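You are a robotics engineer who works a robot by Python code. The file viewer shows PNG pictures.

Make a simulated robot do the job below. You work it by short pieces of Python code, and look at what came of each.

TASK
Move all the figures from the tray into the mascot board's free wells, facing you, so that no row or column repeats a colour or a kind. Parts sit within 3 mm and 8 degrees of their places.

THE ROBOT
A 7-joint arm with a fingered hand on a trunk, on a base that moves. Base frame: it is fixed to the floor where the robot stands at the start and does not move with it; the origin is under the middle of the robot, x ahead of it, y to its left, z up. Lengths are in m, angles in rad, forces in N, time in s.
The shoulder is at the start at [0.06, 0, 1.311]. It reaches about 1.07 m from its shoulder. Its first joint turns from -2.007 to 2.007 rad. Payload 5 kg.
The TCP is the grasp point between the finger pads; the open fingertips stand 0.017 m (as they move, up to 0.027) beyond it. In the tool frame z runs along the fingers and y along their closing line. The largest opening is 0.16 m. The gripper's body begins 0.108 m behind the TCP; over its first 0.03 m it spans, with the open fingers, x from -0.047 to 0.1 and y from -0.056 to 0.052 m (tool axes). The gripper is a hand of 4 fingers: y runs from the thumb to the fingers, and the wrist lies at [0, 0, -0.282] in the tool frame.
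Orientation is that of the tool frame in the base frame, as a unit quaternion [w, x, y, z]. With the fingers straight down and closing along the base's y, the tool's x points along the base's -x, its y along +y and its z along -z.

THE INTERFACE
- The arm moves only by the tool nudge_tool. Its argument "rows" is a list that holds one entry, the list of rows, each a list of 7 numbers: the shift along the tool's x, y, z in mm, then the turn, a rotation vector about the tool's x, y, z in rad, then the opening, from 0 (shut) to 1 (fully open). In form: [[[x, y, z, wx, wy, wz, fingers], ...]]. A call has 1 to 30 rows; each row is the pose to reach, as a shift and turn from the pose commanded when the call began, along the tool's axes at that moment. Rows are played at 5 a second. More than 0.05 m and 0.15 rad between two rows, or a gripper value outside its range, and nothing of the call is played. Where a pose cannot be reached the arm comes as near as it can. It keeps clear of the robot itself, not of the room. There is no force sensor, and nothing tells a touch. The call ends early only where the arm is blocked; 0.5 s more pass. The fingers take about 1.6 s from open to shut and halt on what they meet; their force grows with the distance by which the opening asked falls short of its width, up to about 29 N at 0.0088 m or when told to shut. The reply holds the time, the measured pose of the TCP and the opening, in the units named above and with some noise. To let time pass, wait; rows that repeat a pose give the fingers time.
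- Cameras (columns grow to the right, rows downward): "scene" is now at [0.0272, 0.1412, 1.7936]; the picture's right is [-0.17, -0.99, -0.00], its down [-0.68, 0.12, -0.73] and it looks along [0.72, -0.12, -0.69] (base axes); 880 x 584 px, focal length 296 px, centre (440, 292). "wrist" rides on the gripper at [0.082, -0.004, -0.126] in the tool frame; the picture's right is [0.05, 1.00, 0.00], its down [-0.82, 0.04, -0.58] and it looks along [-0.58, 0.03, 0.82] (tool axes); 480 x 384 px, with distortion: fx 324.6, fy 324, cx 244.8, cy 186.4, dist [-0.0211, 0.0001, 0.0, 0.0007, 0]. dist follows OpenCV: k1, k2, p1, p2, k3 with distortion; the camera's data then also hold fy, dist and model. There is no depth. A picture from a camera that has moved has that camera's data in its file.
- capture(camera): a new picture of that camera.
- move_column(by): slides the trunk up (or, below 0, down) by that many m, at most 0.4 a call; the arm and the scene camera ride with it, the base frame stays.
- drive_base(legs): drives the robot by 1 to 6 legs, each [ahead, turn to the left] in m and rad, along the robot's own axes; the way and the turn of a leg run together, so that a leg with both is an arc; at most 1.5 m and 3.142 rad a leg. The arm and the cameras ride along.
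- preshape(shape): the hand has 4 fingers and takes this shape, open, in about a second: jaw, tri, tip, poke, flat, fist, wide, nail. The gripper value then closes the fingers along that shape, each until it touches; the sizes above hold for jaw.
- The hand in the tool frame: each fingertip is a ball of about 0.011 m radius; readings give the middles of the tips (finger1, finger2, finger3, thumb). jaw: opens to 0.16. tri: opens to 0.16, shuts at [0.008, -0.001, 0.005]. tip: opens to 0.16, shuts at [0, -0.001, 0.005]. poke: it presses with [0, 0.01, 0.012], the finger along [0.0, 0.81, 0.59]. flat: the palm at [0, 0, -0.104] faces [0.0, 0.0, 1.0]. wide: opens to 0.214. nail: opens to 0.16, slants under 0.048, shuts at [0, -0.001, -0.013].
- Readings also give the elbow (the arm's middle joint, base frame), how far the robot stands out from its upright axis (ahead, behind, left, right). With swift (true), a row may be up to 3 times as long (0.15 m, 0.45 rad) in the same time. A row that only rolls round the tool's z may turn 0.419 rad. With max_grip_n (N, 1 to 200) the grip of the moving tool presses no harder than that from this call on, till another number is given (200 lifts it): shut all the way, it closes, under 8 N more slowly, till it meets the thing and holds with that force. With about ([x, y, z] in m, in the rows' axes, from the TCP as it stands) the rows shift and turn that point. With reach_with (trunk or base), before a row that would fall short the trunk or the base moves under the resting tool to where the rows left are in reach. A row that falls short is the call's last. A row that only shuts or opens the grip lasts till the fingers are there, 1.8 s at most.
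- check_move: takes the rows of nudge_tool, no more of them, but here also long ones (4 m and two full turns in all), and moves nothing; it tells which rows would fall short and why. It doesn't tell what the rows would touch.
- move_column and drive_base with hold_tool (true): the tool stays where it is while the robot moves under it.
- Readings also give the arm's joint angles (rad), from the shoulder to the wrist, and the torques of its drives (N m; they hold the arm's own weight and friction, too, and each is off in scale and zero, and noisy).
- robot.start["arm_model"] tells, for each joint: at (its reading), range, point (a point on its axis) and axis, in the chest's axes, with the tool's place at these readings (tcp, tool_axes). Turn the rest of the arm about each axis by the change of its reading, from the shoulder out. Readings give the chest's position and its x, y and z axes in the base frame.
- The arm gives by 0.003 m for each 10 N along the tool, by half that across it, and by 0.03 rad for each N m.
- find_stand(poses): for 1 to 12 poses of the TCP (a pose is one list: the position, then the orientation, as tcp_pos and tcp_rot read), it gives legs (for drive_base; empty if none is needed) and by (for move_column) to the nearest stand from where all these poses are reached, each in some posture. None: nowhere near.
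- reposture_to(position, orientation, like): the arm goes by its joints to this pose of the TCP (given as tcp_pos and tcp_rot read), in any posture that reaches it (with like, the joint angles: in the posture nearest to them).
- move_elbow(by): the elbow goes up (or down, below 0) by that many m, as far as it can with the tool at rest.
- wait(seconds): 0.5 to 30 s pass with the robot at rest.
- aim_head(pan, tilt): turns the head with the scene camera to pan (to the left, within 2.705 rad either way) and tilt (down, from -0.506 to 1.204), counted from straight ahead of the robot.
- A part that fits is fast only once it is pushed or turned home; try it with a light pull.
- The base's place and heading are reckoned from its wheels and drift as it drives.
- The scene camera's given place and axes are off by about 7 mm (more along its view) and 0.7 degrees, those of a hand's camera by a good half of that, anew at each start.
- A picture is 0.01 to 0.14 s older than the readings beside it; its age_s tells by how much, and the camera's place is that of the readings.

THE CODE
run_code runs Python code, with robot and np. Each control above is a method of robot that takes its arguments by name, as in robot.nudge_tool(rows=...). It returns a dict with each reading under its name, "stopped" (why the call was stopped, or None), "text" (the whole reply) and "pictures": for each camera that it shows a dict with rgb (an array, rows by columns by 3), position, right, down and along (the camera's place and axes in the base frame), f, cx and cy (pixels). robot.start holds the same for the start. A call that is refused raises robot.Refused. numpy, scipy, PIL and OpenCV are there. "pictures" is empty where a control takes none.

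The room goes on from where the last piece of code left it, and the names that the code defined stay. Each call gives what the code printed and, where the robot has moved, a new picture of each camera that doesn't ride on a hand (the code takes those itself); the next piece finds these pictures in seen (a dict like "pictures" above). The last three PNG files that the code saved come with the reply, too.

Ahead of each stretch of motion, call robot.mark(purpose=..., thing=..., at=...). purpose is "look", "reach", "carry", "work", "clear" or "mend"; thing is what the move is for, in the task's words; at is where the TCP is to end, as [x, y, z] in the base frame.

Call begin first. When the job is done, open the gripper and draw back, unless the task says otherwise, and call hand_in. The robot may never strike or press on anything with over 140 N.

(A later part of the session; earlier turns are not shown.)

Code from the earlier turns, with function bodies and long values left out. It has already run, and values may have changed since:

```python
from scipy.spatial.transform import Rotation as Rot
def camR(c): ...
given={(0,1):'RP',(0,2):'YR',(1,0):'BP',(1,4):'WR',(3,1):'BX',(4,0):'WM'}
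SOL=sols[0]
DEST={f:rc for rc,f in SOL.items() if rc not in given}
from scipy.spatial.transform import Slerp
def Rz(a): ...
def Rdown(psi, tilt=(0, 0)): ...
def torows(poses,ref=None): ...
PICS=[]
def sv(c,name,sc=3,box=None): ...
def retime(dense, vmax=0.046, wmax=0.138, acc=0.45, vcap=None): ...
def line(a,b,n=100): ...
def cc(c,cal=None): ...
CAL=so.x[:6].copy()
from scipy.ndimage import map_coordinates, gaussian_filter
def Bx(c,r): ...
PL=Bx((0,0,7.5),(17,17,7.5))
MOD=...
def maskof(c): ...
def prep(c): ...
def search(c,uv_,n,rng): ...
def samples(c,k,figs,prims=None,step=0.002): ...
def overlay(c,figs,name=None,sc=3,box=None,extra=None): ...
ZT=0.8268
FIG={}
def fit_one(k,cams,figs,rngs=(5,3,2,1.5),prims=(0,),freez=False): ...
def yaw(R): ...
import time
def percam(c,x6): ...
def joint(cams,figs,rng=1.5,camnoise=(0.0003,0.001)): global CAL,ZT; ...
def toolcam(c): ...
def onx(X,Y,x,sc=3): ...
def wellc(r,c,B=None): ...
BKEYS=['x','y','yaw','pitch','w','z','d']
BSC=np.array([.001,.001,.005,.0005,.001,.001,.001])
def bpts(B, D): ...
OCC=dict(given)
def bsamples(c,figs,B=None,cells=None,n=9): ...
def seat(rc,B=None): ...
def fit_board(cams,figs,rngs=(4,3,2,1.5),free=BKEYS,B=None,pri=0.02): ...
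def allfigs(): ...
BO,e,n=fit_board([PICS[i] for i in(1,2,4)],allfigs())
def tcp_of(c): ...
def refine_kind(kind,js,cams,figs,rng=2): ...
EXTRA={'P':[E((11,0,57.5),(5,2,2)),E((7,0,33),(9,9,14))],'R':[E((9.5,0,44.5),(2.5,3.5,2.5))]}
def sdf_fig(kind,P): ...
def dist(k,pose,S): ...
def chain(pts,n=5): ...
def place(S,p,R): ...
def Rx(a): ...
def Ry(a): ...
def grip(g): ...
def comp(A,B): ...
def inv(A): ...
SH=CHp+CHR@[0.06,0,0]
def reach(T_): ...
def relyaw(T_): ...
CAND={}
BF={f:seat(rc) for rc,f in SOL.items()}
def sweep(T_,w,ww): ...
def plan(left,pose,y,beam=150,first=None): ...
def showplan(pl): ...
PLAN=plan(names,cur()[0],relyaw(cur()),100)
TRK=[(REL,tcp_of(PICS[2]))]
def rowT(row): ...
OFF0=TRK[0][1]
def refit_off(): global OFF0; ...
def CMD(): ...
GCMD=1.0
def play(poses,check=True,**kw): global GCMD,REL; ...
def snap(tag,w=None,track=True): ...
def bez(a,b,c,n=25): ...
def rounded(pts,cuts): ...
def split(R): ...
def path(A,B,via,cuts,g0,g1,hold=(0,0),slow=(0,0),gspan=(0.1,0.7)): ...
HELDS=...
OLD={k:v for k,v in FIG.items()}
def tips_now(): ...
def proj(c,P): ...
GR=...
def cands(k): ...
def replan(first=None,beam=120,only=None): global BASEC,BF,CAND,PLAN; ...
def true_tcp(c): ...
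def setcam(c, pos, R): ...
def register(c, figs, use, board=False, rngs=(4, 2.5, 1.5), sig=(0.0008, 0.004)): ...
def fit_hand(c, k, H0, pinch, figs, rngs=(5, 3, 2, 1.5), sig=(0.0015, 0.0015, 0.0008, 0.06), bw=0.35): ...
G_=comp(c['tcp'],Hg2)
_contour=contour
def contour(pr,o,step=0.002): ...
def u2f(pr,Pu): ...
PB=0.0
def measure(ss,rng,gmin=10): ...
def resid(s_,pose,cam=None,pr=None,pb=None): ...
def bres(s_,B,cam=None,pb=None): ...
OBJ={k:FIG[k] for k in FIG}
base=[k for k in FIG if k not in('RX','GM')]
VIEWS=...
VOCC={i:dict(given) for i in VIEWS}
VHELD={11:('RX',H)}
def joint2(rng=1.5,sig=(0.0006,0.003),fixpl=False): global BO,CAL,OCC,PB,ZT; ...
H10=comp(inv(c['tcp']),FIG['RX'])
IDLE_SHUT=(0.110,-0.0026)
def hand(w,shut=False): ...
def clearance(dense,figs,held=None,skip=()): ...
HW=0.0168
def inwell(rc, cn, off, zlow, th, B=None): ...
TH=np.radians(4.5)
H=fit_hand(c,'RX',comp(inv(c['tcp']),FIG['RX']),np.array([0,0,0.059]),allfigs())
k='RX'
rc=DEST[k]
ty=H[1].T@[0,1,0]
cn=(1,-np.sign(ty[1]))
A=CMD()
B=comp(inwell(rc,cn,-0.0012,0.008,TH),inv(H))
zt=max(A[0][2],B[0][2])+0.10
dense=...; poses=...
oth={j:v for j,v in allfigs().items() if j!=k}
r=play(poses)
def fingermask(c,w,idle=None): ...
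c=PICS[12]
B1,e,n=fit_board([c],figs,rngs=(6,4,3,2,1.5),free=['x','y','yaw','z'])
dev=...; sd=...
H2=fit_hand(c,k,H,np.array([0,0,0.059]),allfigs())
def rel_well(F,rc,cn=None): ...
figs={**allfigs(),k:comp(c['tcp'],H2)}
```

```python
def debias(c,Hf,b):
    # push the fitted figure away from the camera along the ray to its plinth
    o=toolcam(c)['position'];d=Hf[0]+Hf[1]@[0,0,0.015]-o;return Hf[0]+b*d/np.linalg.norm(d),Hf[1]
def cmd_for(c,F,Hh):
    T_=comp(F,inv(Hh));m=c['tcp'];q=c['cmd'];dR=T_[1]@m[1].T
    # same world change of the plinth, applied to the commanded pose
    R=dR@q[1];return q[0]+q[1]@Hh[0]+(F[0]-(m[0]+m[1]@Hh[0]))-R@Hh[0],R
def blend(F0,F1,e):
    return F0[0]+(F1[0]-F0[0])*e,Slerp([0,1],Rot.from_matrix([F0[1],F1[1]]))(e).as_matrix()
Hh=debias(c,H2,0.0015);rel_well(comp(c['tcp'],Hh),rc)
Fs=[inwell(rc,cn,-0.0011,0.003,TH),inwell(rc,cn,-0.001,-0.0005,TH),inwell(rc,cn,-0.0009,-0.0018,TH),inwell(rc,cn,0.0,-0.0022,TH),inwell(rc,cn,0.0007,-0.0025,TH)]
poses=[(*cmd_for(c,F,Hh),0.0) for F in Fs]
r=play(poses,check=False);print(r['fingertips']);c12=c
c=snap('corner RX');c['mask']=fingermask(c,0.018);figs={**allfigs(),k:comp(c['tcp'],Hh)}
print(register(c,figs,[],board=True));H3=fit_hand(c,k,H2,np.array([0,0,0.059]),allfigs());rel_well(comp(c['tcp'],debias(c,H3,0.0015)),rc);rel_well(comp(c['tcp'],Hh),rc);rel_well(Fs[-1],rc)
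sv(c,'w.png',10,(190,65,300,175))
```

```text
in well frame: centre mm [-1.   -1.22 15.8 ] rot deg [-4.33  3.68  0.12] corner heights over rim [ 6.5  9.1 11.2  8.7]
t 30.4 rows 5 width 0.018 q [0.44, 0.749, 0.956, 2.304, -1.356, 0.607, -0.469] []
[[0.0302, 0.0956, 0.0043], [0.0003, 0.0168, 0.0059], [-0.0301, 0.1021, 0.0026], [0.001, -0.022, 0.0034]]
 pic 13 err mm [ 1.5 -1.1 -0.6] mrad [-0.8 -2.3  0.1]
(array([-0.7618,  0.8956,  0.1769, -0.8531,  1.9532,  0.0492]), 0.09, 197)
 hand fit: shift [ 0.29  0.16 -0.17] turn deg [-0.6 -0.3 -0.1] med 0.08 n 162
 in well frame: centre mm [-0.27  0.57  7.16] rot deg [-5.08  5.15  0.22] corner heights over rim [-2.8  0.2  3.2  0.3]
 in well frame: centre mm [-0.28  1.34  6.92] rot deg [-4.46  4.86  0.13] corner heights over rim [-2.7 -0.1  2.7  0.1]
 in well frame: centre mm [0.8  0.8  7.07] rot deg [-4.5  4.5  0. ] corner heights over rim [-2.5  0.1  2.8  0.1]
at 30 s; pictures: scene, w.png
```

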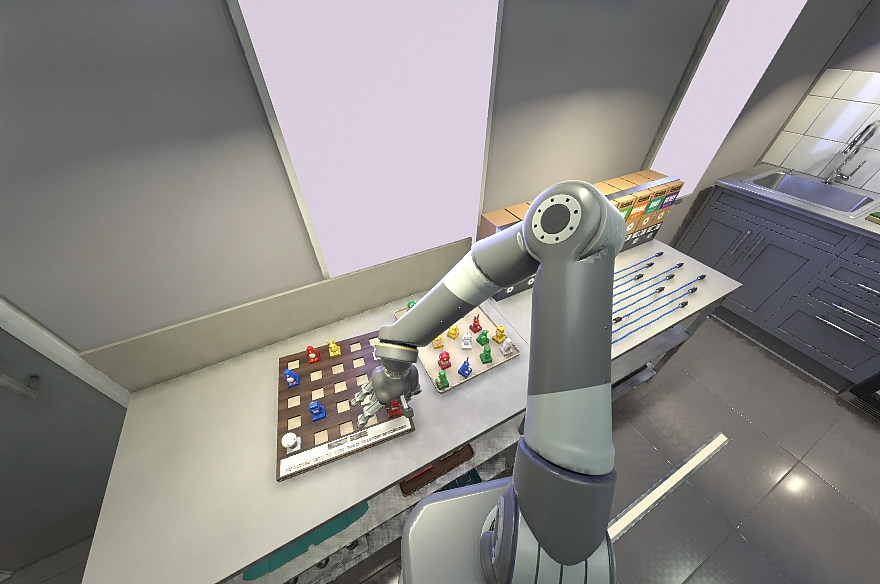

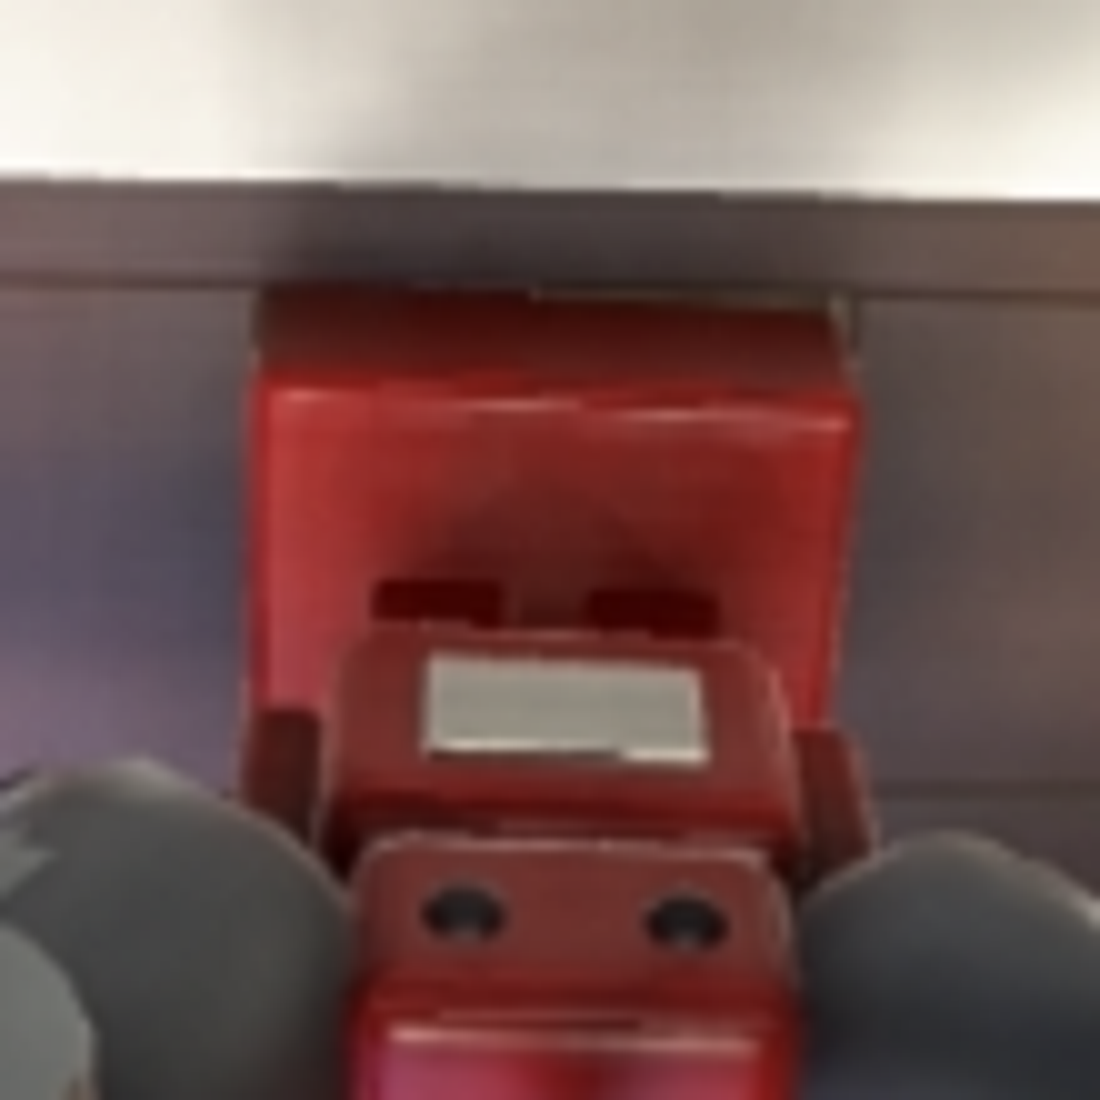

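```python
Fs=[inwell(rc,cn,0.0006,-0.003,TH*0.8),inwell(rc,cn,0.0006,-0.004,TH*0.45),inwell(rc,cn,0.0004,-0.0055,TH*0.12),inwell(rc,cn,0.0002,-0.0069,0)]
poses=[(*cmd_for(c,F,Hh),0.0) for F in Fs]
r=play(poses,check=False);print(r['fingertips'])
c=snap('down RX');c['mask']=fingermask(c,0.018);figs={**allfigs(),k:comp(c['tcp'],Hh)}
print(register(c,figs,[],board=True))
_samples=samples
def samples(c,k,figs,prims=None,step=0.002):
    out=_samples(c,k,figs,prims,step);t,R=figs[k]
    if np.abs(Rz(BO['yaw']).T@(t-[BO['x'],BO['y'],0]))[:2].max()<0.18:
        for s_ in out:
            if s_['j']==0:
                ok=(u2f(PL,s_['Pu'])@R.T+t)[:,2]>BO['z']+0.0012
                for a in('Pu','a','n','F'): s_[a]=s_[a][ok]
        out=[s_ for s_ in out if len(s_['F'])]
    return out
H4=fit_hand(c,k,H2,np.array([0,0,0.059]),allfigs());rel_well(comp(c['tcp'],debias(c,H4,0.0015)),rc);rel_well(comp(c['tcp'],Hh),rc)
sv(c,'w.png',10,(190,65,300,175))
```

```text
t 31.8 rows 4 width 0.0179 q [0.351, 0.805, 0.941, 2.199, -1.283, 0.785, -0.595] []
[[0.0302, 0.0956, 0.0043], [0.0003, 0.0168, 0.0059], [-0.0301, 0.1021, 0.0026], [0.001, -0.022, 0.0034]]
 pic 14 err mm [-0.   0.1 -1. ] mrad [-1.9  0.1  0.5]
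(array([ 0.5638, -0.1104,  0.6718,  1.8114,  2.7121, -2.07  ]), 0.06, 186)
 hand fit: shift [ 0.62 -0.   -0.24] turn deg [-0.3 -1.9 -1. ] med 0.06 n 134
 in well frame: centre mm [-0.62 -0.28  0.36] rot deg [-0.28  1.75  0.79] corner heights over rim [-7.2 -7.  -6.  -6.1]
 in well frame: centre mm [ 0.75 -0.03  0.1 ] rot deg [-0.03 -0.19 -0.11] corner heights over rim [-6.8 -6.8 -6.9 -6.9]
at 32 s; pictures: scene, w.png
```

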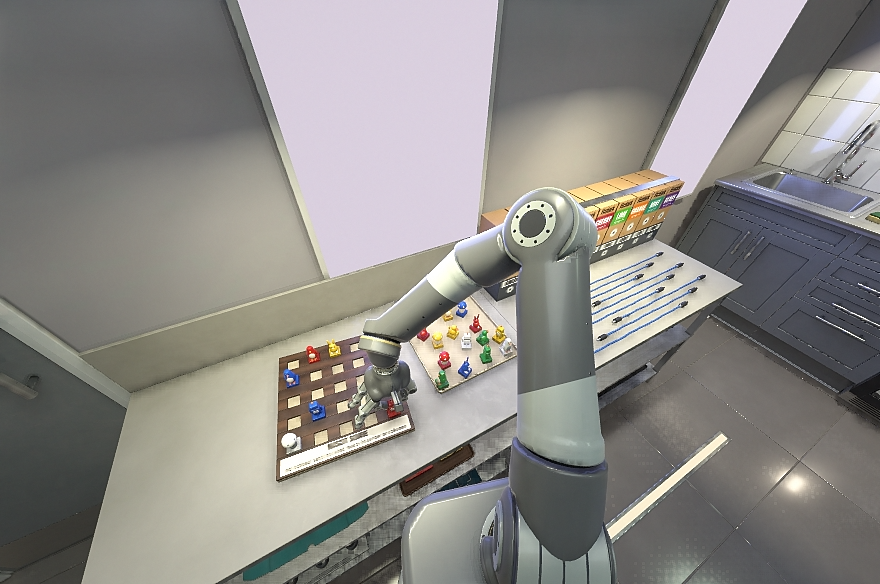

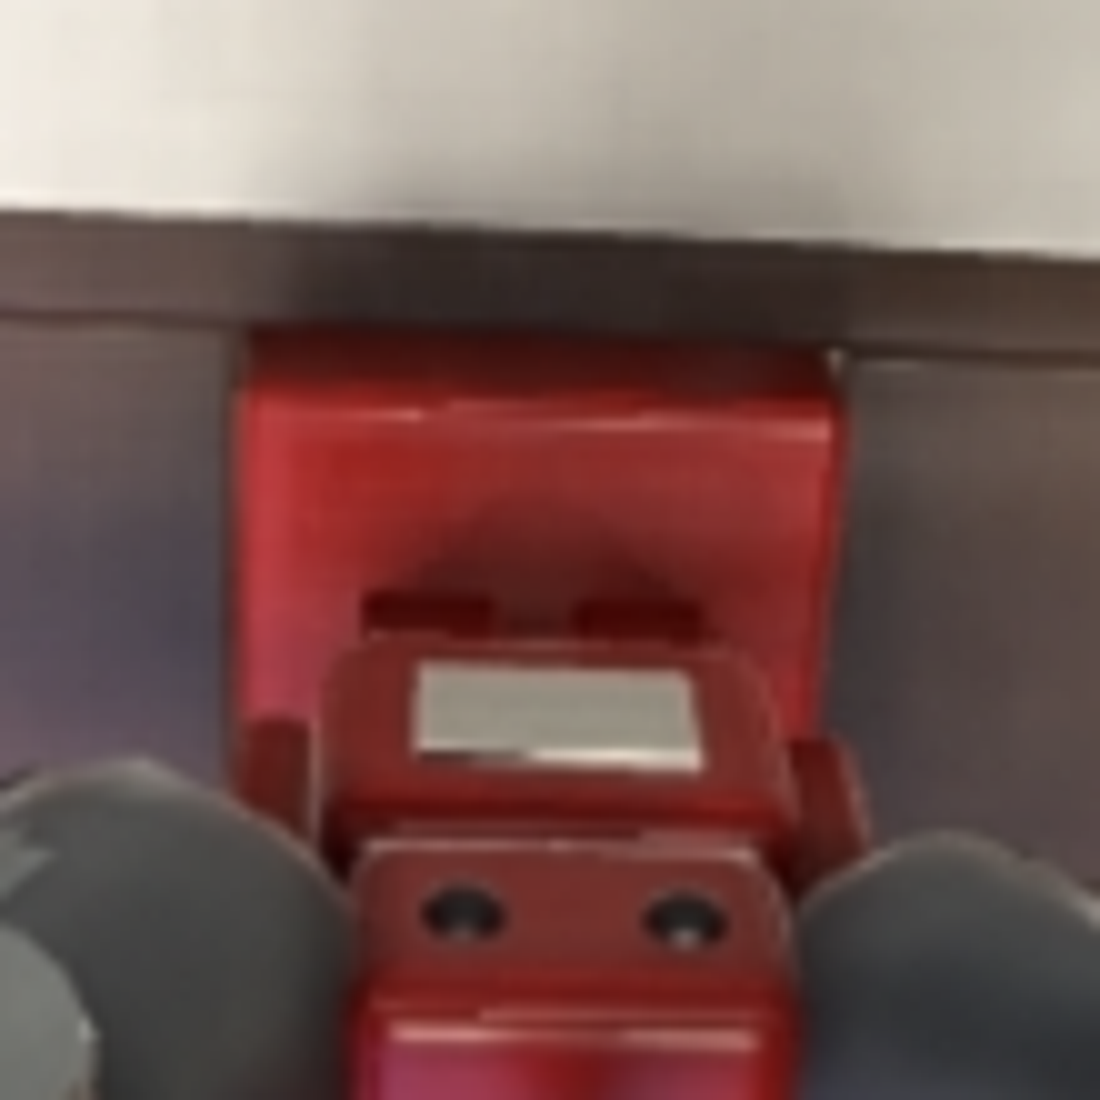

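```python
p,R=CMD();robot.mark(purpose='clear',thing='red robot figure',at=(p+[0,0,0.05]).tolist())
r=play([(p,R,0.032/0.16)],check=False);print(r['fingertips'])
c=snap('free RX');c['mask']=fingermask(c,0.032);OCC[rc]=k;figs=allfigs();print(register(c,figs,[],board=True));print(tips_now())
Hs=comp(inv(c['tcp']),seat(rc))
for bw in(0.35,0.0):
    H5=fit_hand(c,k,Hs,np.array([0,0,0.059]),figs,sig=(0.002,0.002,0.003,0.06),bw=bw);rel_well(comp(c['tcp'],H5),rc)
H5=fit_hand(c,k,Hs,np.array([0,0,0.015]),figs,sig=(0.002,0.002,0.003,0.003),bw=0);rel_well(comp(c['tcp'],H5),rc)
f2=dict(figs);fit_one(k,[c],f2,(2,1.5));rel_well(f2[k],rc)
overlay(c,f2,'w.png',10,(190,65,300,205))
```

```text
t 33.3 rows 1 width 0.031 q [0.353, 0.805, 0.941, 2.201, -1.283, 0.785, -0.595] []
[[0.0305, 0.1229, -0.013], [-0.0001, 0.026, 0.0063], [-0.0296, 0.1204, -0.011], [0.0003, -0.0289, 0.0042]]
 pic 15 err mm [-0.2 -0.1 -0.9] mrad [-2.  -0.2  0.6]
(array([ 0.1324, -0.1002,  0.6224,  1.7255,  0.3501, -2.2602]), 0.07, 223)
[[ 0.0299  0.1231 -0.0124]
 [ 0.0002  0.0257  0.0068]
 [-0.0301  0.12   -0.0105]
 [ 0.0007 -0.0284  0.0045]]
 hand fit: shift [ 2.   -0.22 -3.65] turn deg [ 0.3 -1.4  0.3] med 0.07 n 209
 in well frame: centre mm [0.69 0.73 3.62] rot deg [ 0.34  1.34 -0.41] corner heights over rim [-3.6 -3.8 -3.  -2.8]
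 hand fit: shift [ 1.05  0.28 -3.06] turn deg [1.  0.1 0.5] med 0.12 n 71
 in well frame: centre mm [1.25 0.93 3.06] rot deg [ 1.04 -0.13 -0.53] corner heights over rim [-3.5 -4.1 -4.2 -3.6]
 hand fit: shift [ 1.09 -0.49 -3.01] turn deg [ 0. -0.  0.] med 0.11 n 71
 in well frame: centre mm [1.14 0.63 2.97] rot deg [ 0.01  0.01 -0.01] corner heights over rim [-4. -4. -4. -4.]
 in well frame: centre mm [0.14 0.77 0.  ] rot deg [ 0.    0.   -1.47] corner heights over rim [-6.9 -6.9 -6.9 -6.9]
at 33 s; pictures: scene, w.png
```

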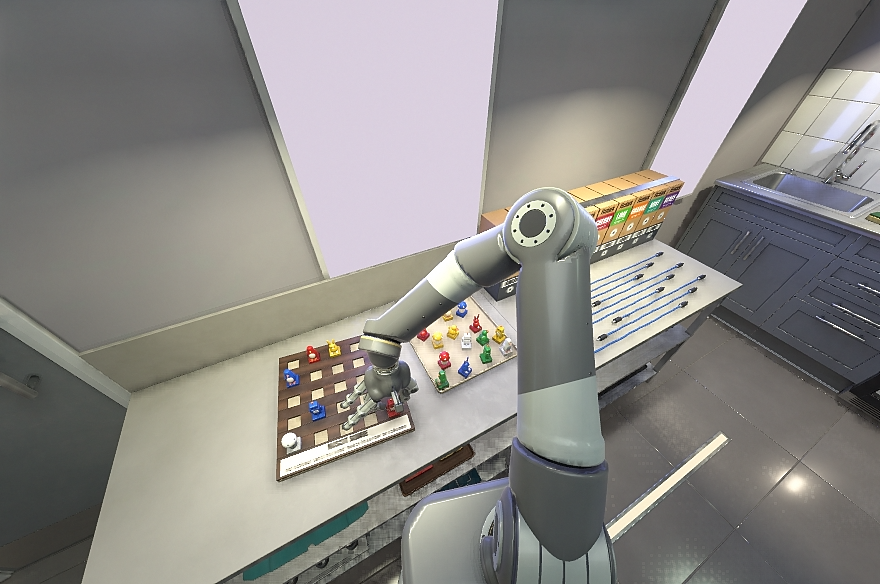

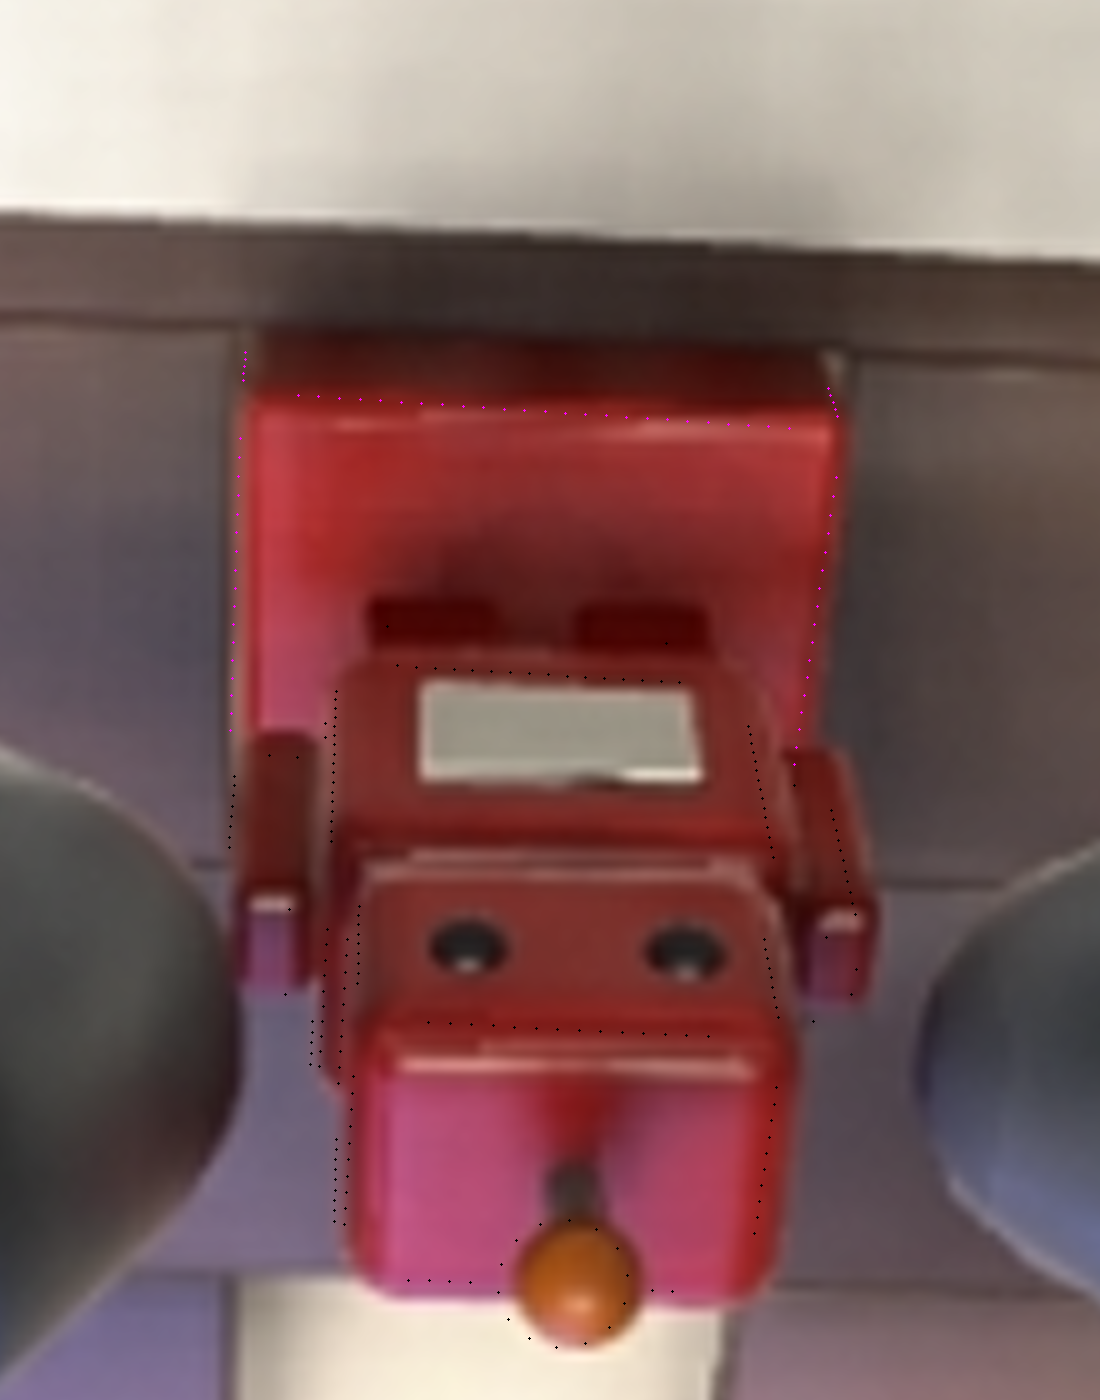

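```python
ZTRAV=0.952
p,R=CMD();poses=retime(line((p,R,GCMD),(np.r_[p[:2],ZTRAV],R,GCMD)),vcap=np.minimum(0.046,0.008+np.linspace(0,0.06,100)*0.7))
r=play(poses);c=snap('left RX');c['mask']=fingermask(c,0.032);print(register(c,allfigs(),[],board=True));overlay(c,allfigs(),'w.png',3)
VIEWS[c['id']]=[];VOCC[c['id']]=dict(OCC)
TRK[:]=[(rel,PICS[i]['tcp']) for (rel,_),i in zip(TRK,(2,4,5,6,7,10,11,12,13,14,15,16))];TRKID=[2,4,5,6,7,10,11,12,13,14,15,16];refit_off()
for (rel,m),i in zip(TRK,TRKID):
    c_=comp(OFF0,rel);print(i,(m[0]-c_[0])*1000,Rot.from_matrix(m[1]@c_[1].T).as_rotvec()*1000)
IDLES=[(0.1255,-0.015),(0.110,-0.003),(0.093,0.005)]
_hc={}
def hand(w,shut=False):
    key=(round(w,4),shut)
    if key in _hc: return _hc[key]
    h=w/2
    f=chain([(0,h+0.0105,0.006,0.011),(0,h+0.028,-0.014,0.0125),(0,0.060+0.5*(h-0.019),-0.052,0.015),(0,0.045,-0.105,0.015)],6)
    t=chain([(0,-h-0.0127,0.004,0.0127),(0,-h-0.028,-0.017,0.0138),(0,-0.066-0.5*(h-0.020),-0.052,0.018),(0,-0.045,-0.105,0.018)],6)
    i=[chain([(sx*0.03,iy,iz,0.012),(sx*0.03,0.045,-0.105,0.014)],14)[:(14 if n==0 else 9)] for sx in(-1,1) for n,(iy,iz) in enumerate(IDLES if shut else IDLES[:1])]
    _hc[key]=np.vstack([f,t]+i);return _hc[key]
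def empty_sweep(T_,ww): return np.vstack([place(hand(ww),T_[0]-T_[1][:,2]*d,T_[1]) for d in(0,0.008,0.016,0.025,0.035,0.047)])
def near(S,figs,k,P): return {j:d for j,T_ in figs.items() if j!=k and np.linalg.norm(T_[0][:2]-P[:2])<0.18 and (d:=dist(j,T_,S))<0.012}
_ow={}
def open_w(k,g):
    key=(k[1],g['a'],g['tx'],g['ty'],g['p'])
    if key not in _ow:
        for ww in g['w']+np.arange(0.009,0.03,0.001):
            if dist(k,(np.zeros(3),np.eye(3)),empty_sweep(grip(g),ww))>0.004: break
        _ow[key]=float(ww)
    return _ow[key]
def cands(k):
    out=[];rc=DEST[k]
    for a,p_,w,c0 in GR[k[1]]:
        for tx in (0,7,13,19):
            if tx>13 and k[1]=='X': continue
            for ty in (0,8,-8,15,-15,22,-22):
                g=dict(a=a,p=p_,w=w/1000,tx=tx,ty=ty);G=grip(g);A=comp(FIG[k],G);B=comp(BF[k],G)
                if max(reach((X[0]+[0,0,dz],X[1])) for X in(A,B) for dz in(0,0.11))>0.762: continue
                ya,yb=relyaw(A),relyaw(B)
                if not(-1.2<ya<3.9 and -1.2<yb<3.9): continue
                ww=open_w(k,g)
                Sa=np.vstack([empty_sweep(A,ww+0.002)]+[place(hand(g['w'],True),A[0]+[0,0,d],A[1]) for d in(0,0.01,0.02,0.033)])
                ca=near(Sa,FIG,k,A[0]);Sb0=np.vstack([empty_sweep(B,ww),place(hand(g['w'],True),*B)]);cb0=near(Sb0,BF,k,B[0])
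                for cn in((1,1),(1,-1),(-1,1),(-1,-1)):
                    Ts=[comp(inwell(rc,cn,0,z,TH),G) for z in(-0.003,0.007,0.017,0.03)]
                    if max(reach((Ts[0][0]+[0,0,dz],Ts[0][1])) for dz in(0,0.11))>0.762: continue
                    cb=near(np.vstack([place(hand(g['w'],True),*X) for X in Ts]),BF,k,B[0])
                    for j,d in cb0.items(): cb[j]=min(d,cb.get(j,1))
                    out.append(dict(g,A=A,B=B,ya=ya,yb=yb,ww=ww,cn=cn,ca=ca,cb=cb,c0=c0+abs(tx)*(0.12 if k[1]=='X' else 0.06)+abs(ty)*0.04+(0.1 if Ts[0][1][2,1]<B[1][2,1] else 0)))
    return out
def plan(left,pose,y,beam=150,first=None):
    idx={k:i for i,k in enumerate(left)};n=len(left);D={}
    for k in left:
        C=CAND[k];ca=np.full((len(C),n),0.012);cb=ca.copy();fx=np.full(len(C),0.012)
        for i,g in enumerate(C):
            for j,d in g['ca'].items():
                if j in idx: ca[i,idx[j]]=d
            for j,d in g['cb'].items():
                if j in idx: cb[i,idx[j]]=d
                else: fx[i]=min(fx[i],d)
        A=np.array([g['A'][0] for g in C]);ya=np.array([g['ya'] for g in C])
        c0=np.array([g['c0']+0.5*max(np.linalg.norm(g['A'][0]-g['B'][0])/0.23,abs(g['ya']-g['yb'])/0.69) for g in C]);D[k]=(ca,cb,fx,A,ya,c0)
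    pen=lambda cl:np.maximum(0,0.009-cl)*400+np.maximum(0,0.005-cl)*1500
    memo={}
    def ev(mask):
        if mask not in memo:
            rem=np.array([(mask>>i)&1==0 for i in range(n)]);o={};h={}
            for k in left:
                if not rem[idx[k]]: continue
                ca,cb,fx,A,ya,c0=D[k];clb=np.minimum(fx,cb[:,~rem].min(1,initial=0.012));o[k]=np.minimum(clb,ca[:,rem].min(1));h[k]=float((c0+pen(clb)).min())
            memo[mask]=(o,sum(h.values()))
        return memo[mask]
    states=[(0,0,pose,y,[])]
    for step in range(n):
        new={}
        for cost,mask,p_,y_,seq in states:
            for k,cl in ev(mask)[0].items():
                if first and step==0 and k!=first: continue
                ca,cb,fx,A,ya,c0=D[k];v=c0+pen(cl)+0.5*np.maximum(np.linalg.norm(A-p_,axis=1)/0.23,np.abs(ya-y_)/0.69)
                i=int(v.argmin());m2=mask|1<<idx[k];g=CAND[k][i];key=(m2,round(g['yb']))
                if key not in new or new[key][0]>cost+v[i]: new[key]=(cost+v[i],m2,g['B'][0],g['yb'],seq+[(k,g,cl[i])])
        states=sorted(new.values(),key=lambda x:x[0]+ev(x[1])[1])[:beam]
    return states[0]
def showplan(pl):
    print(round(pl[0],2))
    for k,g,cl in pl[4]: print(k,DEST[k],'a',g['a'],'tx',g['tx'],'ty',g['ty'],'cn',g['cn'],'ww %.0f'%(g['ww']*1000),'yaw %.2f %.2f'%(g['ya'],g['yb']),'reach %.3f %.3f'%(reach(g['A']),reach(g['B'])),'clear %.1f'%(cl*1000))
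def replan(first=None,beam=120,recalc=True):
    global CAND,PLAN,BF
    BF={f:seat(rc) for rc,f in SOL.items()}
    if recalc: CAND={k:cands(k) for k in FIG}
    PLAN=plan(list(FIG),CMD()[0],relyaw(CMD()),beam,first);showplan(PLAN)
t0=time.time();replan(beam=100);print(time.time()-t0)
```

```text
t 34.6 rows 4 width 0.031 q [0.452, 0.723, 1.082, 2.204, -1.171, 0.881, -0.721] []
 pic 16 err mm [-1.1  1.2 -0.2] mrad [ 0.3 -0.4 -0.4]
(array([ 0.5686, -0.5859, -0.3825, -0.8331, -0.9899, -1.4162]), 0.08, 254)
2 [-0.4921 -0.2571  0.1628] [0.2889 0.1622 0.9509]
4 [-1.3259  0.4722  0.9315] [4.8404 4.214  2.3561]
5 [-0.9798 -0.2013  0.4723] [-3.0497 -0.2183  2.5187]
6 [ 0.5089 -0.9628 -0.658 ] [-1.6931  3.0148  0.194 ]
7 [ 0.4719  1.1961 -0.4141] [ 2.9105 -3.1212 -2.5589]
10 [ 0.4666 -0.3264 -0.1963] [2.2191 1.543  5.4127]
11 [1.1954 0.3485 1.4362] [ 3.9986 -5.8384 -2.0234]
12 [-0.0553  0.3166 -0.0252] [ 1.5604  5.6731 -1.0939]
13 [ 0.4688 -0.3541 -0.215 ] [-0.8419 -0.3212  0.8484]
14 [ 0.193  -0.066  -0.1396] [ 0.6405  2.7728 -0.8491]
15 [-0.2986 -0.2581 -0.0042] [ 0.5421  0.1111 -0.9487]
16 [-0.6996  0.4161 -0.272 ] [ 0.2118 -1.3534 -1.1213]
55.8
WP (3, 2) a 0 tx 7 ty 0 cn (1, 1) ww 31 yaw 3.75 2.69 reach 0.589 0.536 clear 8.9
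BD (4, 2) a 180 tx 13 ty -15 cn (1, -1) ww 28 yaw 2.06 -0.66 reach 0.752 0.589 clear 12.0
WX (0, 3) a 0 tx 13 ty 0 cn (1, 1) ww 39 yaw -0.16 2.95 reach 0.593 0.700 clear 6.6
BM (0, 4) a 45 tx 0 ty 8 cn (1, 1) ww 44 yaw 1.76 3.71 reach 0.750 0.733 clear 11.1
GM (3, 3) a 270 tx 0 ty -8 cn (1, 1) ww 44 yaw 3.43 1.11 reach 0.752 0.540 clear 12.0
YP (4, 3) a 180 tx 7 ty 0 cn (1, -1) ww 31 yaw 0.20 -0.51 reach 0.721 0.477 clear 10.0
GP (2, 4) a 215 tx 0 ty 0 cn (1, -1) ww 30 yaw -0.80 0.38 reach 0.457 0.566 clear 12.0
YD (3, 4) a 200 tx 0 ty 0 cn (1, -1) ww 28 yaw 1.23 0.08 reach 0.639 0.498 clear 8.0
YM (1, 1) a 45 tx 0 ty 0 cn (1, 1) ww 44 yaw 0.85 3.43 reach 0.610 0.704 clear 12.0
RD (1, 3) a 180 tx 19 ty 0 cn (1, -1) ww 33 yaw 2.31 -0.44 reach 0.590 0.683 clear 8.4
GR (4, 1) a -40 tx 0 ty 15 cn (1, 1) ww 28 yaw -0.48 1.90 reach 0.733 0.553 clear 12.0
RR (3, 0) a 40 tx 0 ty 0 cn (1, 1) ww 29 yaw 1.30 3.14 reach 0.666 0.628 clear 12.0
GD (0, 0) a 180 tx 7 ty 15 cn (1, -1) ww 28 yaw 2.43 -0.59 reach 0.639 0.750 clear 8.4
WD (2, 1) a 0 tx 0 ty 8 cn (1, 1) ww 28 yaw 0.35 2.62 reach 0.740 0.677 clear 12.0
RM (2, 2) a 0 tx 7 ty 0 cn (1, 1) ww 45 yaw 1.88 2.74 reach 0.491 0.599 clear 9.6
BR (2, 3) a -40 tx 7 ty 0 cn (1, 1) ww 32 yaw 3.32 2.13 reach 0.489 0.555 clear 11.6
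GX (1, 2) a 180 tx 0 ty 0 cn (1, -1) ww 31 yaw 1.87 -0.41 reach 0.531 0.674 clear 9.6
YX (2, 0) a 180 tx 0 ty 0 cn (1, -1) ww 31 yaw -0.65 -0.63 reach 0.620 0.682 clear 12.0
8.060110092163086
at 35 s; pictures: scene, w.png
```

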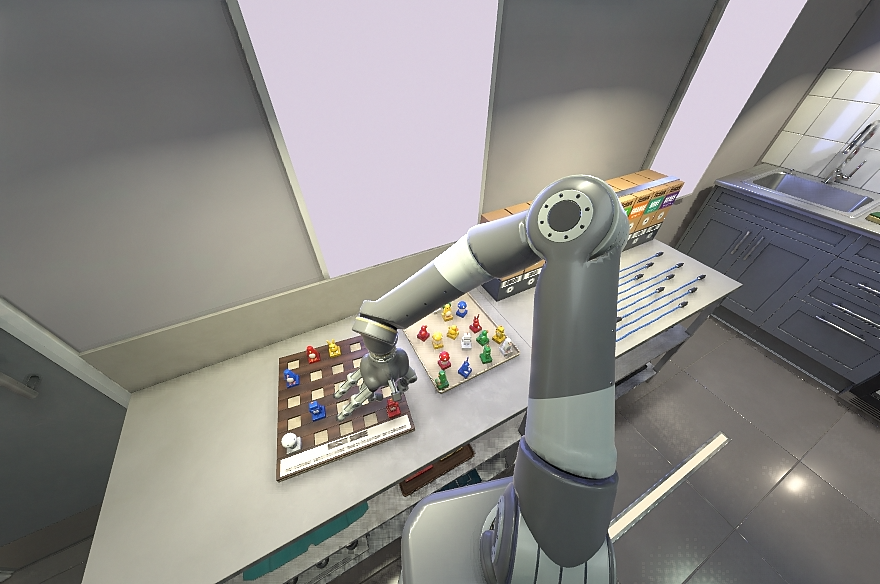

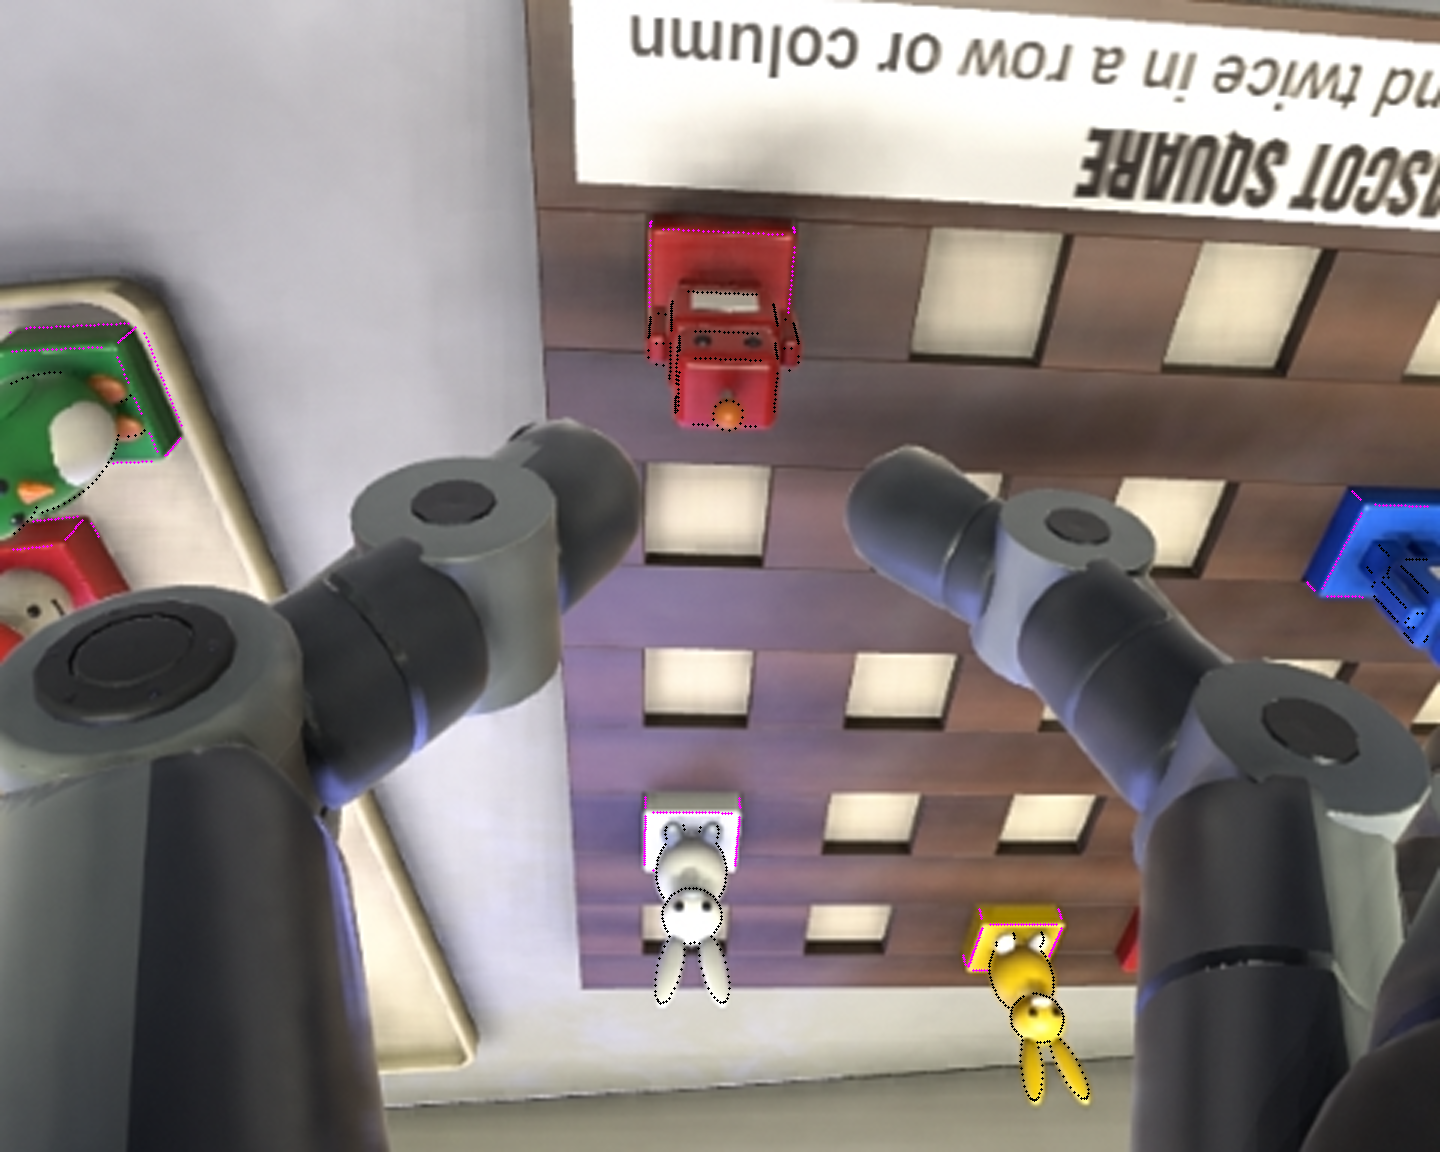

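```python
PINP={'X':(2,),'P':(1,2),'D':(2,),'R':(2,),'M':(2,)}
_sc={}
def selfclear(k,g):
    key=(k[1],g['a'],g['tx'],g['ty'],g['p'])
    if key not in _sc:
        S=place(hand(g['w'])[:36],*grip(g));skip=PINP[k[1]]+((1,) if k[1]=='X' and g['a']%180 else ())
        MOD['_']=[p for j,p in enumerate(MOD[k[1]]) if j not in skip]+EXTRA.get(k[1],[]);d=(sdf_fig('_',S[:,:3])-S[:,3]).min();del MOD['_'];_sc[key]=d
    return _sc[key]
print({(kd,a,tx):round(selfclear('.'+kd,dict(a=a,p=p_,w=w/1000,tx=tx,ty=0))*1000,1) for kd in GR for a,p_,w,_ in GR[kd][:3:2] for tx in(0,7,13)})
YAWNOW=relyaw(CMD())
def cands(k):
    out=[];rc=DEST[k]
    for a,p_,w,c0 in GR[k[1]]:
        for tx in (0,4,7,12,-5):
            if tx>7 and k[1]=='X': continue
            for ty in (0,8,-8,15,-15,22,-22):
                g=dict(a=a,p=p_,w=w/1000,tx=tx,ty=ty);G=grip(g);A=comp(FIG[k],G);B=comp(BF[k],G)
                if max(reach((X[0]+[0,0,dz],X[1])) for X in(A,B) for dz in(0,0.11))>0.762: continue
                if selfclear(k,g)<0.0007: continue
                lim=lambda T_:4.7 if reach(T_)<0.63 else 4.15
                ys=[(ya,yb) for ya in(relyaw(A),relyaw(A)+2*np.pi) for yb in(relyaw(B),relyaw(B)+2*np.pi) if -1.15<ya<lim(A) and -1.15<yb<lim(B)]
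                if not ys: continue
                ya,yb=ys[0];ww=open_w(k,g)
                Sa=np.vstack([empty_sweep(A,ww+0.002)]+[place(hand(g['w'],True),A[0]+[0,0,d],A[1]) for d in(0,0.01,0.02,0.033)])
                ca=near(Sa,FIG,k,A[0]);Sb0=np.vstack([empty_sweep(B,ww),place(hand(g['w'],True),*B)]);cb0=near(Sb0,BF,k,B[0])
                for cn in((1,1),(1,-1),(-1,1),(-1,-1)):
                    Ts=[comp(inwell(rc,cn,0,z,TH),G) for z in(-0.003,0.007,0.017,0.03)]
                    if max(reach((Ts[0][0]+[0,0,dz],Ts[0][1])) for dz in(0,0.11))>0.762: continue
                    cb=near(np.vstack([place(hand(g['w'],True),*X) for X in Ts]),BF,k,B[0])
                    for j,d in cb0.items(): cb[j]=min(d,cb.get(j,1))
                    ex=sum(max(0,y-3.9)+max(0,-0.7-y) for y in(ya,yb))*1.5
                    out.append(dict(g,A=A,B=B,ya=ya,yb=yb,ww=ww,cn=cn,ca=ca,cb=cb,c0=c0+ex+abs(tx)*(0.12 if k[1]=='X' else 0.07)+abs(ty)*0.04+(0.1 if Ts[0][1][2,1]<B[1][2,1] else 0)))
    return out
def replan(first=None,beam=120,recalc=True):
    global CAND,PLAN,BF
    BF={f:seat(rc) for rc,f in SOL.items()}
    if recalc: CAND={k:cands(k) for k in FIG}
    PLAN=plan(list(FIG),CMD()[0],YAWNOW,beam,first);showplan(PLAN)
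t0=time.time();replan(beam=250);print(time.time()-t0)
```

```text
{('X', 0, 0): np.float64(0.3), ('X', 0, 7): np.float64(-0.6), ('X', 0, 13): np.float64(-2.7), ('X', 90, 0): np.float64(9.8), ('X', 90, 7): np.float64(9.5), ('X', 90, 13): np.float64(8.0), ('P', 0, 0): np.float64(8.2), ('P', 0, 7): np.float64(7.8), ('P', 0, 13): np.float64(6.3), ('P', 35, 0): np.float64(4.5), ('P', 35, 7): np.float64(4.1), ('P', 35, 13): np.float64(3.9), ('D', 0, 0): np.float64(4.1), ('D', 0, 7): np.float64(3.3), ('D', 0, 13): np.float64(1.6), ('D', 20, 0): np.float64(2.4), ('D', 20, 7): np.float64(2.1), ('D', 20, 13): np.float64(0.3), ('R', 0, 0): np.float64(2.7), ('R', 0, 7): np.float64(2.4), ('R', 0, 13): np.float64(0.9), ('R', 40, 0): np.float64(1.9), ('R', 40, 7): np.float64(1.0), ('R', 40, 13): np.float64(-0.5), ('M', 0, 0): np.float64(8.6), ('M', 0, 7): np.float64(8.6), ('M', 0, 13): np.float64(7.8), ('M', 90, 0): np.float64(8.6), ('M', 90, 7): np.float64(8.6), ('M', 90, 13): np.float64(7.8)}
55.12
WP (3, 2) a 0 tx 7 ty 0 cn (1, 1) ww 31 yaw 3.75 2.69 reach 0.589 0.536 clear 8.9
BM (0, 4) a 0 tx 0 ty 0 cn (1, 1) ww 44 yaw 0.92 2.95 reach 0.743 0.700 clear 11.4
BD (4, 2) a 180 tx 12 ty -15 cn (1, -1) ww 28 yaw 2.06 -0.64 reach 0.756 0.586 clear 12.0
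YD (3, 4) a 180 tx 0 ty 0 cn (1, -1) ww 28 yaw 0.88 -0.27 reach 0.639 0.498 clear 8.3
GR (4, 1) a -40 tx 0 ty 15 cn (1, 1) ww 28 yaw -0.48 1.90 reach 0.733 0.553 clear 12.0
GM (3, 3) a 270 tx 0 ty -8 cn (1, 1) ww 44 yaw 3.43 1.11 reach 0.752 0.540 clear 12.0
YP (4, 3) a 180 tx 7 ty 0 cn (1, -1) ww 31 yaw 0.20 -0.51 reach 0.721 0.477 clear 10.0
GP (2, 4) a 215 tx 0 ty 0 cn (1, -1) ww 30 yaw -0.80 0.38 reach 0.457 0.566 clear 12.0
YM (1, 1) a 45 tx 0 ty 0 cn (1, 1) ww 44 yaw 0.85 3.43 reach 0.610 0.704 clear 12.0
RD (1, 3) a 180 tx 12 ty 22 cn (1, -1) ww 28 yaw 2.47 -0.38 reach 0.693 0.571 clear 8.5
WD (2, 1) a 0 tx 0 ty 8 cn (1, 1) ww 28 yaw 0.35 2.62 reach 0.740 0.677 clear 12.0
RM (2, 2) a 0 tx 7 ty 0 cn (1, 1) ww 45 yaw 1.88 2.74 reach 0.491 0.599 clear 9.6
BR (2, 3) a -40 tx 4 ty 0 cn (1, 1) ww 29 yaw 3.29 2.11 reach 0.487 0.568 clear 9.4
GX (1, 2) a -90 tx 0 ty 0 cn (1, 1) ww 24 yaw 3.45 1.16 reach 0.531 0.674 clear 9.9
RR (3, 0) a 40 tx 0 ty 0 cn (1, 1) ww 29 yaw 1.30 3.14 reach 0.666 0.628 clear 12.0
WX (0, 3) a -90 tx 0 ty 0 cn (1, 1) ww 24 yaw 4.66 1.29 reach 0.586 0.715 clear 12.0
YX (2, 0) a -90 tx 0 ty 0 cn (1, 1) ww 24 yaw 0.92 0.94 reach 0.620 0.682 clear 8.9
GD (0, 0) a 180 tx 7 ty 15 cn (1, -1) ww 28 yaw 2.43 -0.59 reach 0.639 0.750 clear 8.4
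11.881828308105469
at 35 s; pictures: none, as the robot has not moved
```

```python
_selfclear=selfclear
def selfclear(k,g): return 0.001 if (k[1]=='X' and g['a']%180==0 and g['tx']==0) else _selfclear(k,g)
def azw(T_): w=T_[0]-0.2817*T_[1][:,2]-SH;return np.arctan2(w[1],w[0])
def unwrap(T_,y): r=relyaw(T_);return r+2*np.pi*np.round((y-r)/(2*np.pi))
def path(A,B,via,cuts,g0,g1,ya,yb,hold=(0,0),slow=(0,0),gspan=(0.0,0.6),acc=0.4):
    P,ss=rounded([A[0]]+via+[B[0]],cuts);L=ss[-1]
    e=np.clip((ss-hold[0])/max(L-hold[0]-hold[1],1e-6),0,1);e=0.7*e+0.3*(e*e*(3-2*e))
    (pa,ta),(pb,tb)=split(A[1]),split(B[1])
    d=(unwrap(B,yb)+azw(B))-(unwrap(A,ya)+azw(A));pb+=2*np.pi*np.round((pa+d-pb)/(2*np.pi))
    eg=np.clip((ss/L-gspan[0])/(gspan[1]-gspan[0]),0,1)
    dense=[(P[i],Rdown(pa+(pb-pa)*e[i],ta+(tb-ta)*e[i]),g0+(g1-g0)*eg[i]) for i in range(len(P))]
    vcap=np.full(len(P),0.046)
    if slow[0]: vcap=np.minimum(vcap,slow[0]+ss*0.7)
    if slow[1]: vcap=np.minimum(vcap,slow[1]+(L-ss)*0.55)
    return retime(dense,wmax=0.144,acc=acc,vcap=vcap),dense
def playlong(poses,**kw):
    if len(poses)<=30: return play(poses,**kw)
    n=len(poses)//2;play(poses[:n],**kw);return play(poses[n:],**kw)
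def trk(c):
    TRK[-1]=(TRK[-1][0],c['tcp']);TRKID.append(c['id']);refit_off()
ZPRE=0.931
def prepose(A): d=(ZPRE-A[0][2])/-A[1][2,2];return A[0]-A[1][:,2]*d,A[1]
def hoverpose(k,g,Hh,z=0.005): return comp(inwell(DEST[k],g['cn'],-0.0013,z,TH),inv(Hh))
def carrypath(A,B,g):
    zt=max(A[0][2]+0.108,B[0][2]+0.085)
    return path(A,B,[np.r_[A[0][:2],zt],np.r_[B[0][:2],zt]],[(0.045,0.07),(0.07,0.04)],0,0,g['ya'],g['yb'],hold=(0.045,0.035),slow=(0.008,0.006))
def approachpath(g):
    A=CMD();B=prepose(g['A']);v=B[0]-B[1][:,2]*(ZTRAV-ZPRE)/-B[1][2,2]
    return path(A,B,[v],[(0.08,0.018)],GCMD,(g['ww']+0.002)/0.16,YAWNOW,g['ya'],hold=(0,0.006),slow=(0,0.008))
def dry(k,g):
    p1,d1=approachpath(g);p2,d2=carrypath(g['A'],hoverpose(k,g,inv(grip(g))),g)
    ps=p1[2::4]+[p1[-1],(*g['A'],0.2)]+p2[2::4]+[p2[-1],(*g['B'],0.2)]
    t=robot.check_move(rows=[torows(ps,CMD())])['text'].split('\n')[0]
    oth={j:v for j,v in allfigs().items() if j!=k}
    print(k,'dry:',t,'| rows',len(p1),len(p2),'| clear',clearance(d1,allfigs()),clearance(d2,oth,(k,inv(grip(g)),g['w'])))
    return t.startswith('every')
CN=dict(R='red',Y='yellow',B='blue',W='white',G='green');KN=dict(P='penguin',R='rabbit',X='robot',M='mushroom',D='duck')
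def nm(k): return f'{CN[k[0]]} {KN[k[1]]} figure'
J={}
def approach(k,g):
    global YAWNOW
    assert dry(k,g)
    poses,dense=approachpath(g);assert clearance(dense,allfigs())[0]>0.006
    robot.mark(purpose='reach',thing=nm(k),at=g['A'][0].tolist())
    r=playlong(poses);YAWNOW=g['ya'];c=snap('pre '+k);c['mask']=fingermask(c,g['ww']+0.004);figs=allfigs()
    print(' reg',register(c,figs,list(FIG),board=True));trk(c)
    moved={}
    for j in FIG:
        if sum(len(s_['F']) for s_ in samples(c,j,figs,(0,)))<(12 if j==k else 25): continue
        f2=dict(figs);e=fit_one(j,[c],f2,(4,2.5,1.5));d=f2[j][0]-figs[j][0];da=np.degrees((yaw(f2[j][1])-yaw(figs[j][1])+np.pi)%(2*np.pi)-np.pi)
        moved[j]=(round(float(np.linalg.norm(d))*1000,1),round(float(da),1),round(float(e[0]),2),e[1])
    print(' seen',moved);J.clear();J.update(k=k,g=g,pre=c,moved=moved)
    return k in moved and moved[k][0]<1.5 and moved[k][2]<0.3 and moved[k][3]>15
def grasp(force=6):
    k,g,c=J['k'],J['g'],J['pre'];T_=comp(FIG[k],grip(g));A=CMD();off=c['cmd'][0]-c['tcp'][0]
    B=(T_[0]+0.5*off+0.5*(c['cmd'][0]-A[0])*0,T_[1])
    dense=line((*A,GCMD),(*B,GCMD));L=np.linalg.norm(A[0]-B[0])
    poses=retime(dense,acc=0.2,vcap=0.0025+np.linspace(L,0,100)*0.6)
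    r=play(poses+[(*B,GCMD-0.003/0.16),(*B,0.0)],check=False,max_grip_n=force);print(' tips',r['fingertips'])
    c=snap('held '+k);c['mask']=fingermask(c,r['gripper_width']);figs=allfigs()
    print(' reg',register(c,figs,[j for j in FIG if j!=k],board=True));trk(c)
    pin=np.array(g['p'])/1000;H0=comp(inv(c['tcp']),FIG[k]);print(' pinch point in tool',np.round((H0[0]+H0[1]@pin)*1000,1))
    H0=(H0[0]-[0,0,0.0004],H0[1]);J['H']=fit_hand(c,k,H0,pin,figs,sig=(0.0012,0.0012,0.00004,0.04));J.update(held=c,w=r['gripper_width'],pin=pin)
    return abs(r['gripper_width']-g['w'])<0.0045
def view(c,name='w.png',held=True,sc=3,box=None):
    figs=allfigs()
    if held: figs[J['k']]=comp(c['tcp'],J['H'])
    return overlay(c,figs,name,sc,box)
k,g,_=PLAN[4][0];ok=approach(k,g);print(ok);view(J['pre'],held=False)
```

```text
WP dry: every row is in reach | rows 13 19 | clear (0.0258, 'RX', 18) (0.0089, 'GX', 0)
t 37.6 rows 13 width 0.0311 q [1.047, 1.012, 0.942, 1.63, -1.122, 1.192, -1.974] []
 pic 17 err mm [ 0.3 -1.9 -2.4] mrad [ 2.1 -1.8  2.1]
 reg (array([ 0.6322,  0.7928,  0.4335,  1.1683, -2.0173,  0.3906]), 0.12, 812)
 seen {'WD': (19.7, 10.1, 0.06, 24), 'GR': (0.2, 0.7, 0.05, 38), 'BD': (0.2, -1.1, 0.11, 91), 'YP': (0.2, 0.1, 0.08, 89), 'BM': (0.2, -0.0, 0.06, 77), 'YM': (0.1, -0.3, 0.12, 36), 'RR': (0.2, -0.2, 0.13, 84), 'GD': (0.5, -0.7, 0.32, 45), 'YX': (0.6, -2.2, 0.12, 65), 'RM': (0.2, -0.2, 0.04, 27), 'BR': (0.1, 0.4, 0.07, 74), 'GX': (0.1, -0.1, 0.07, 89), 'WP': (0.4, 2.2, 0.13, 75)}
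True
at 38 s; pictures: scene, w.png
```

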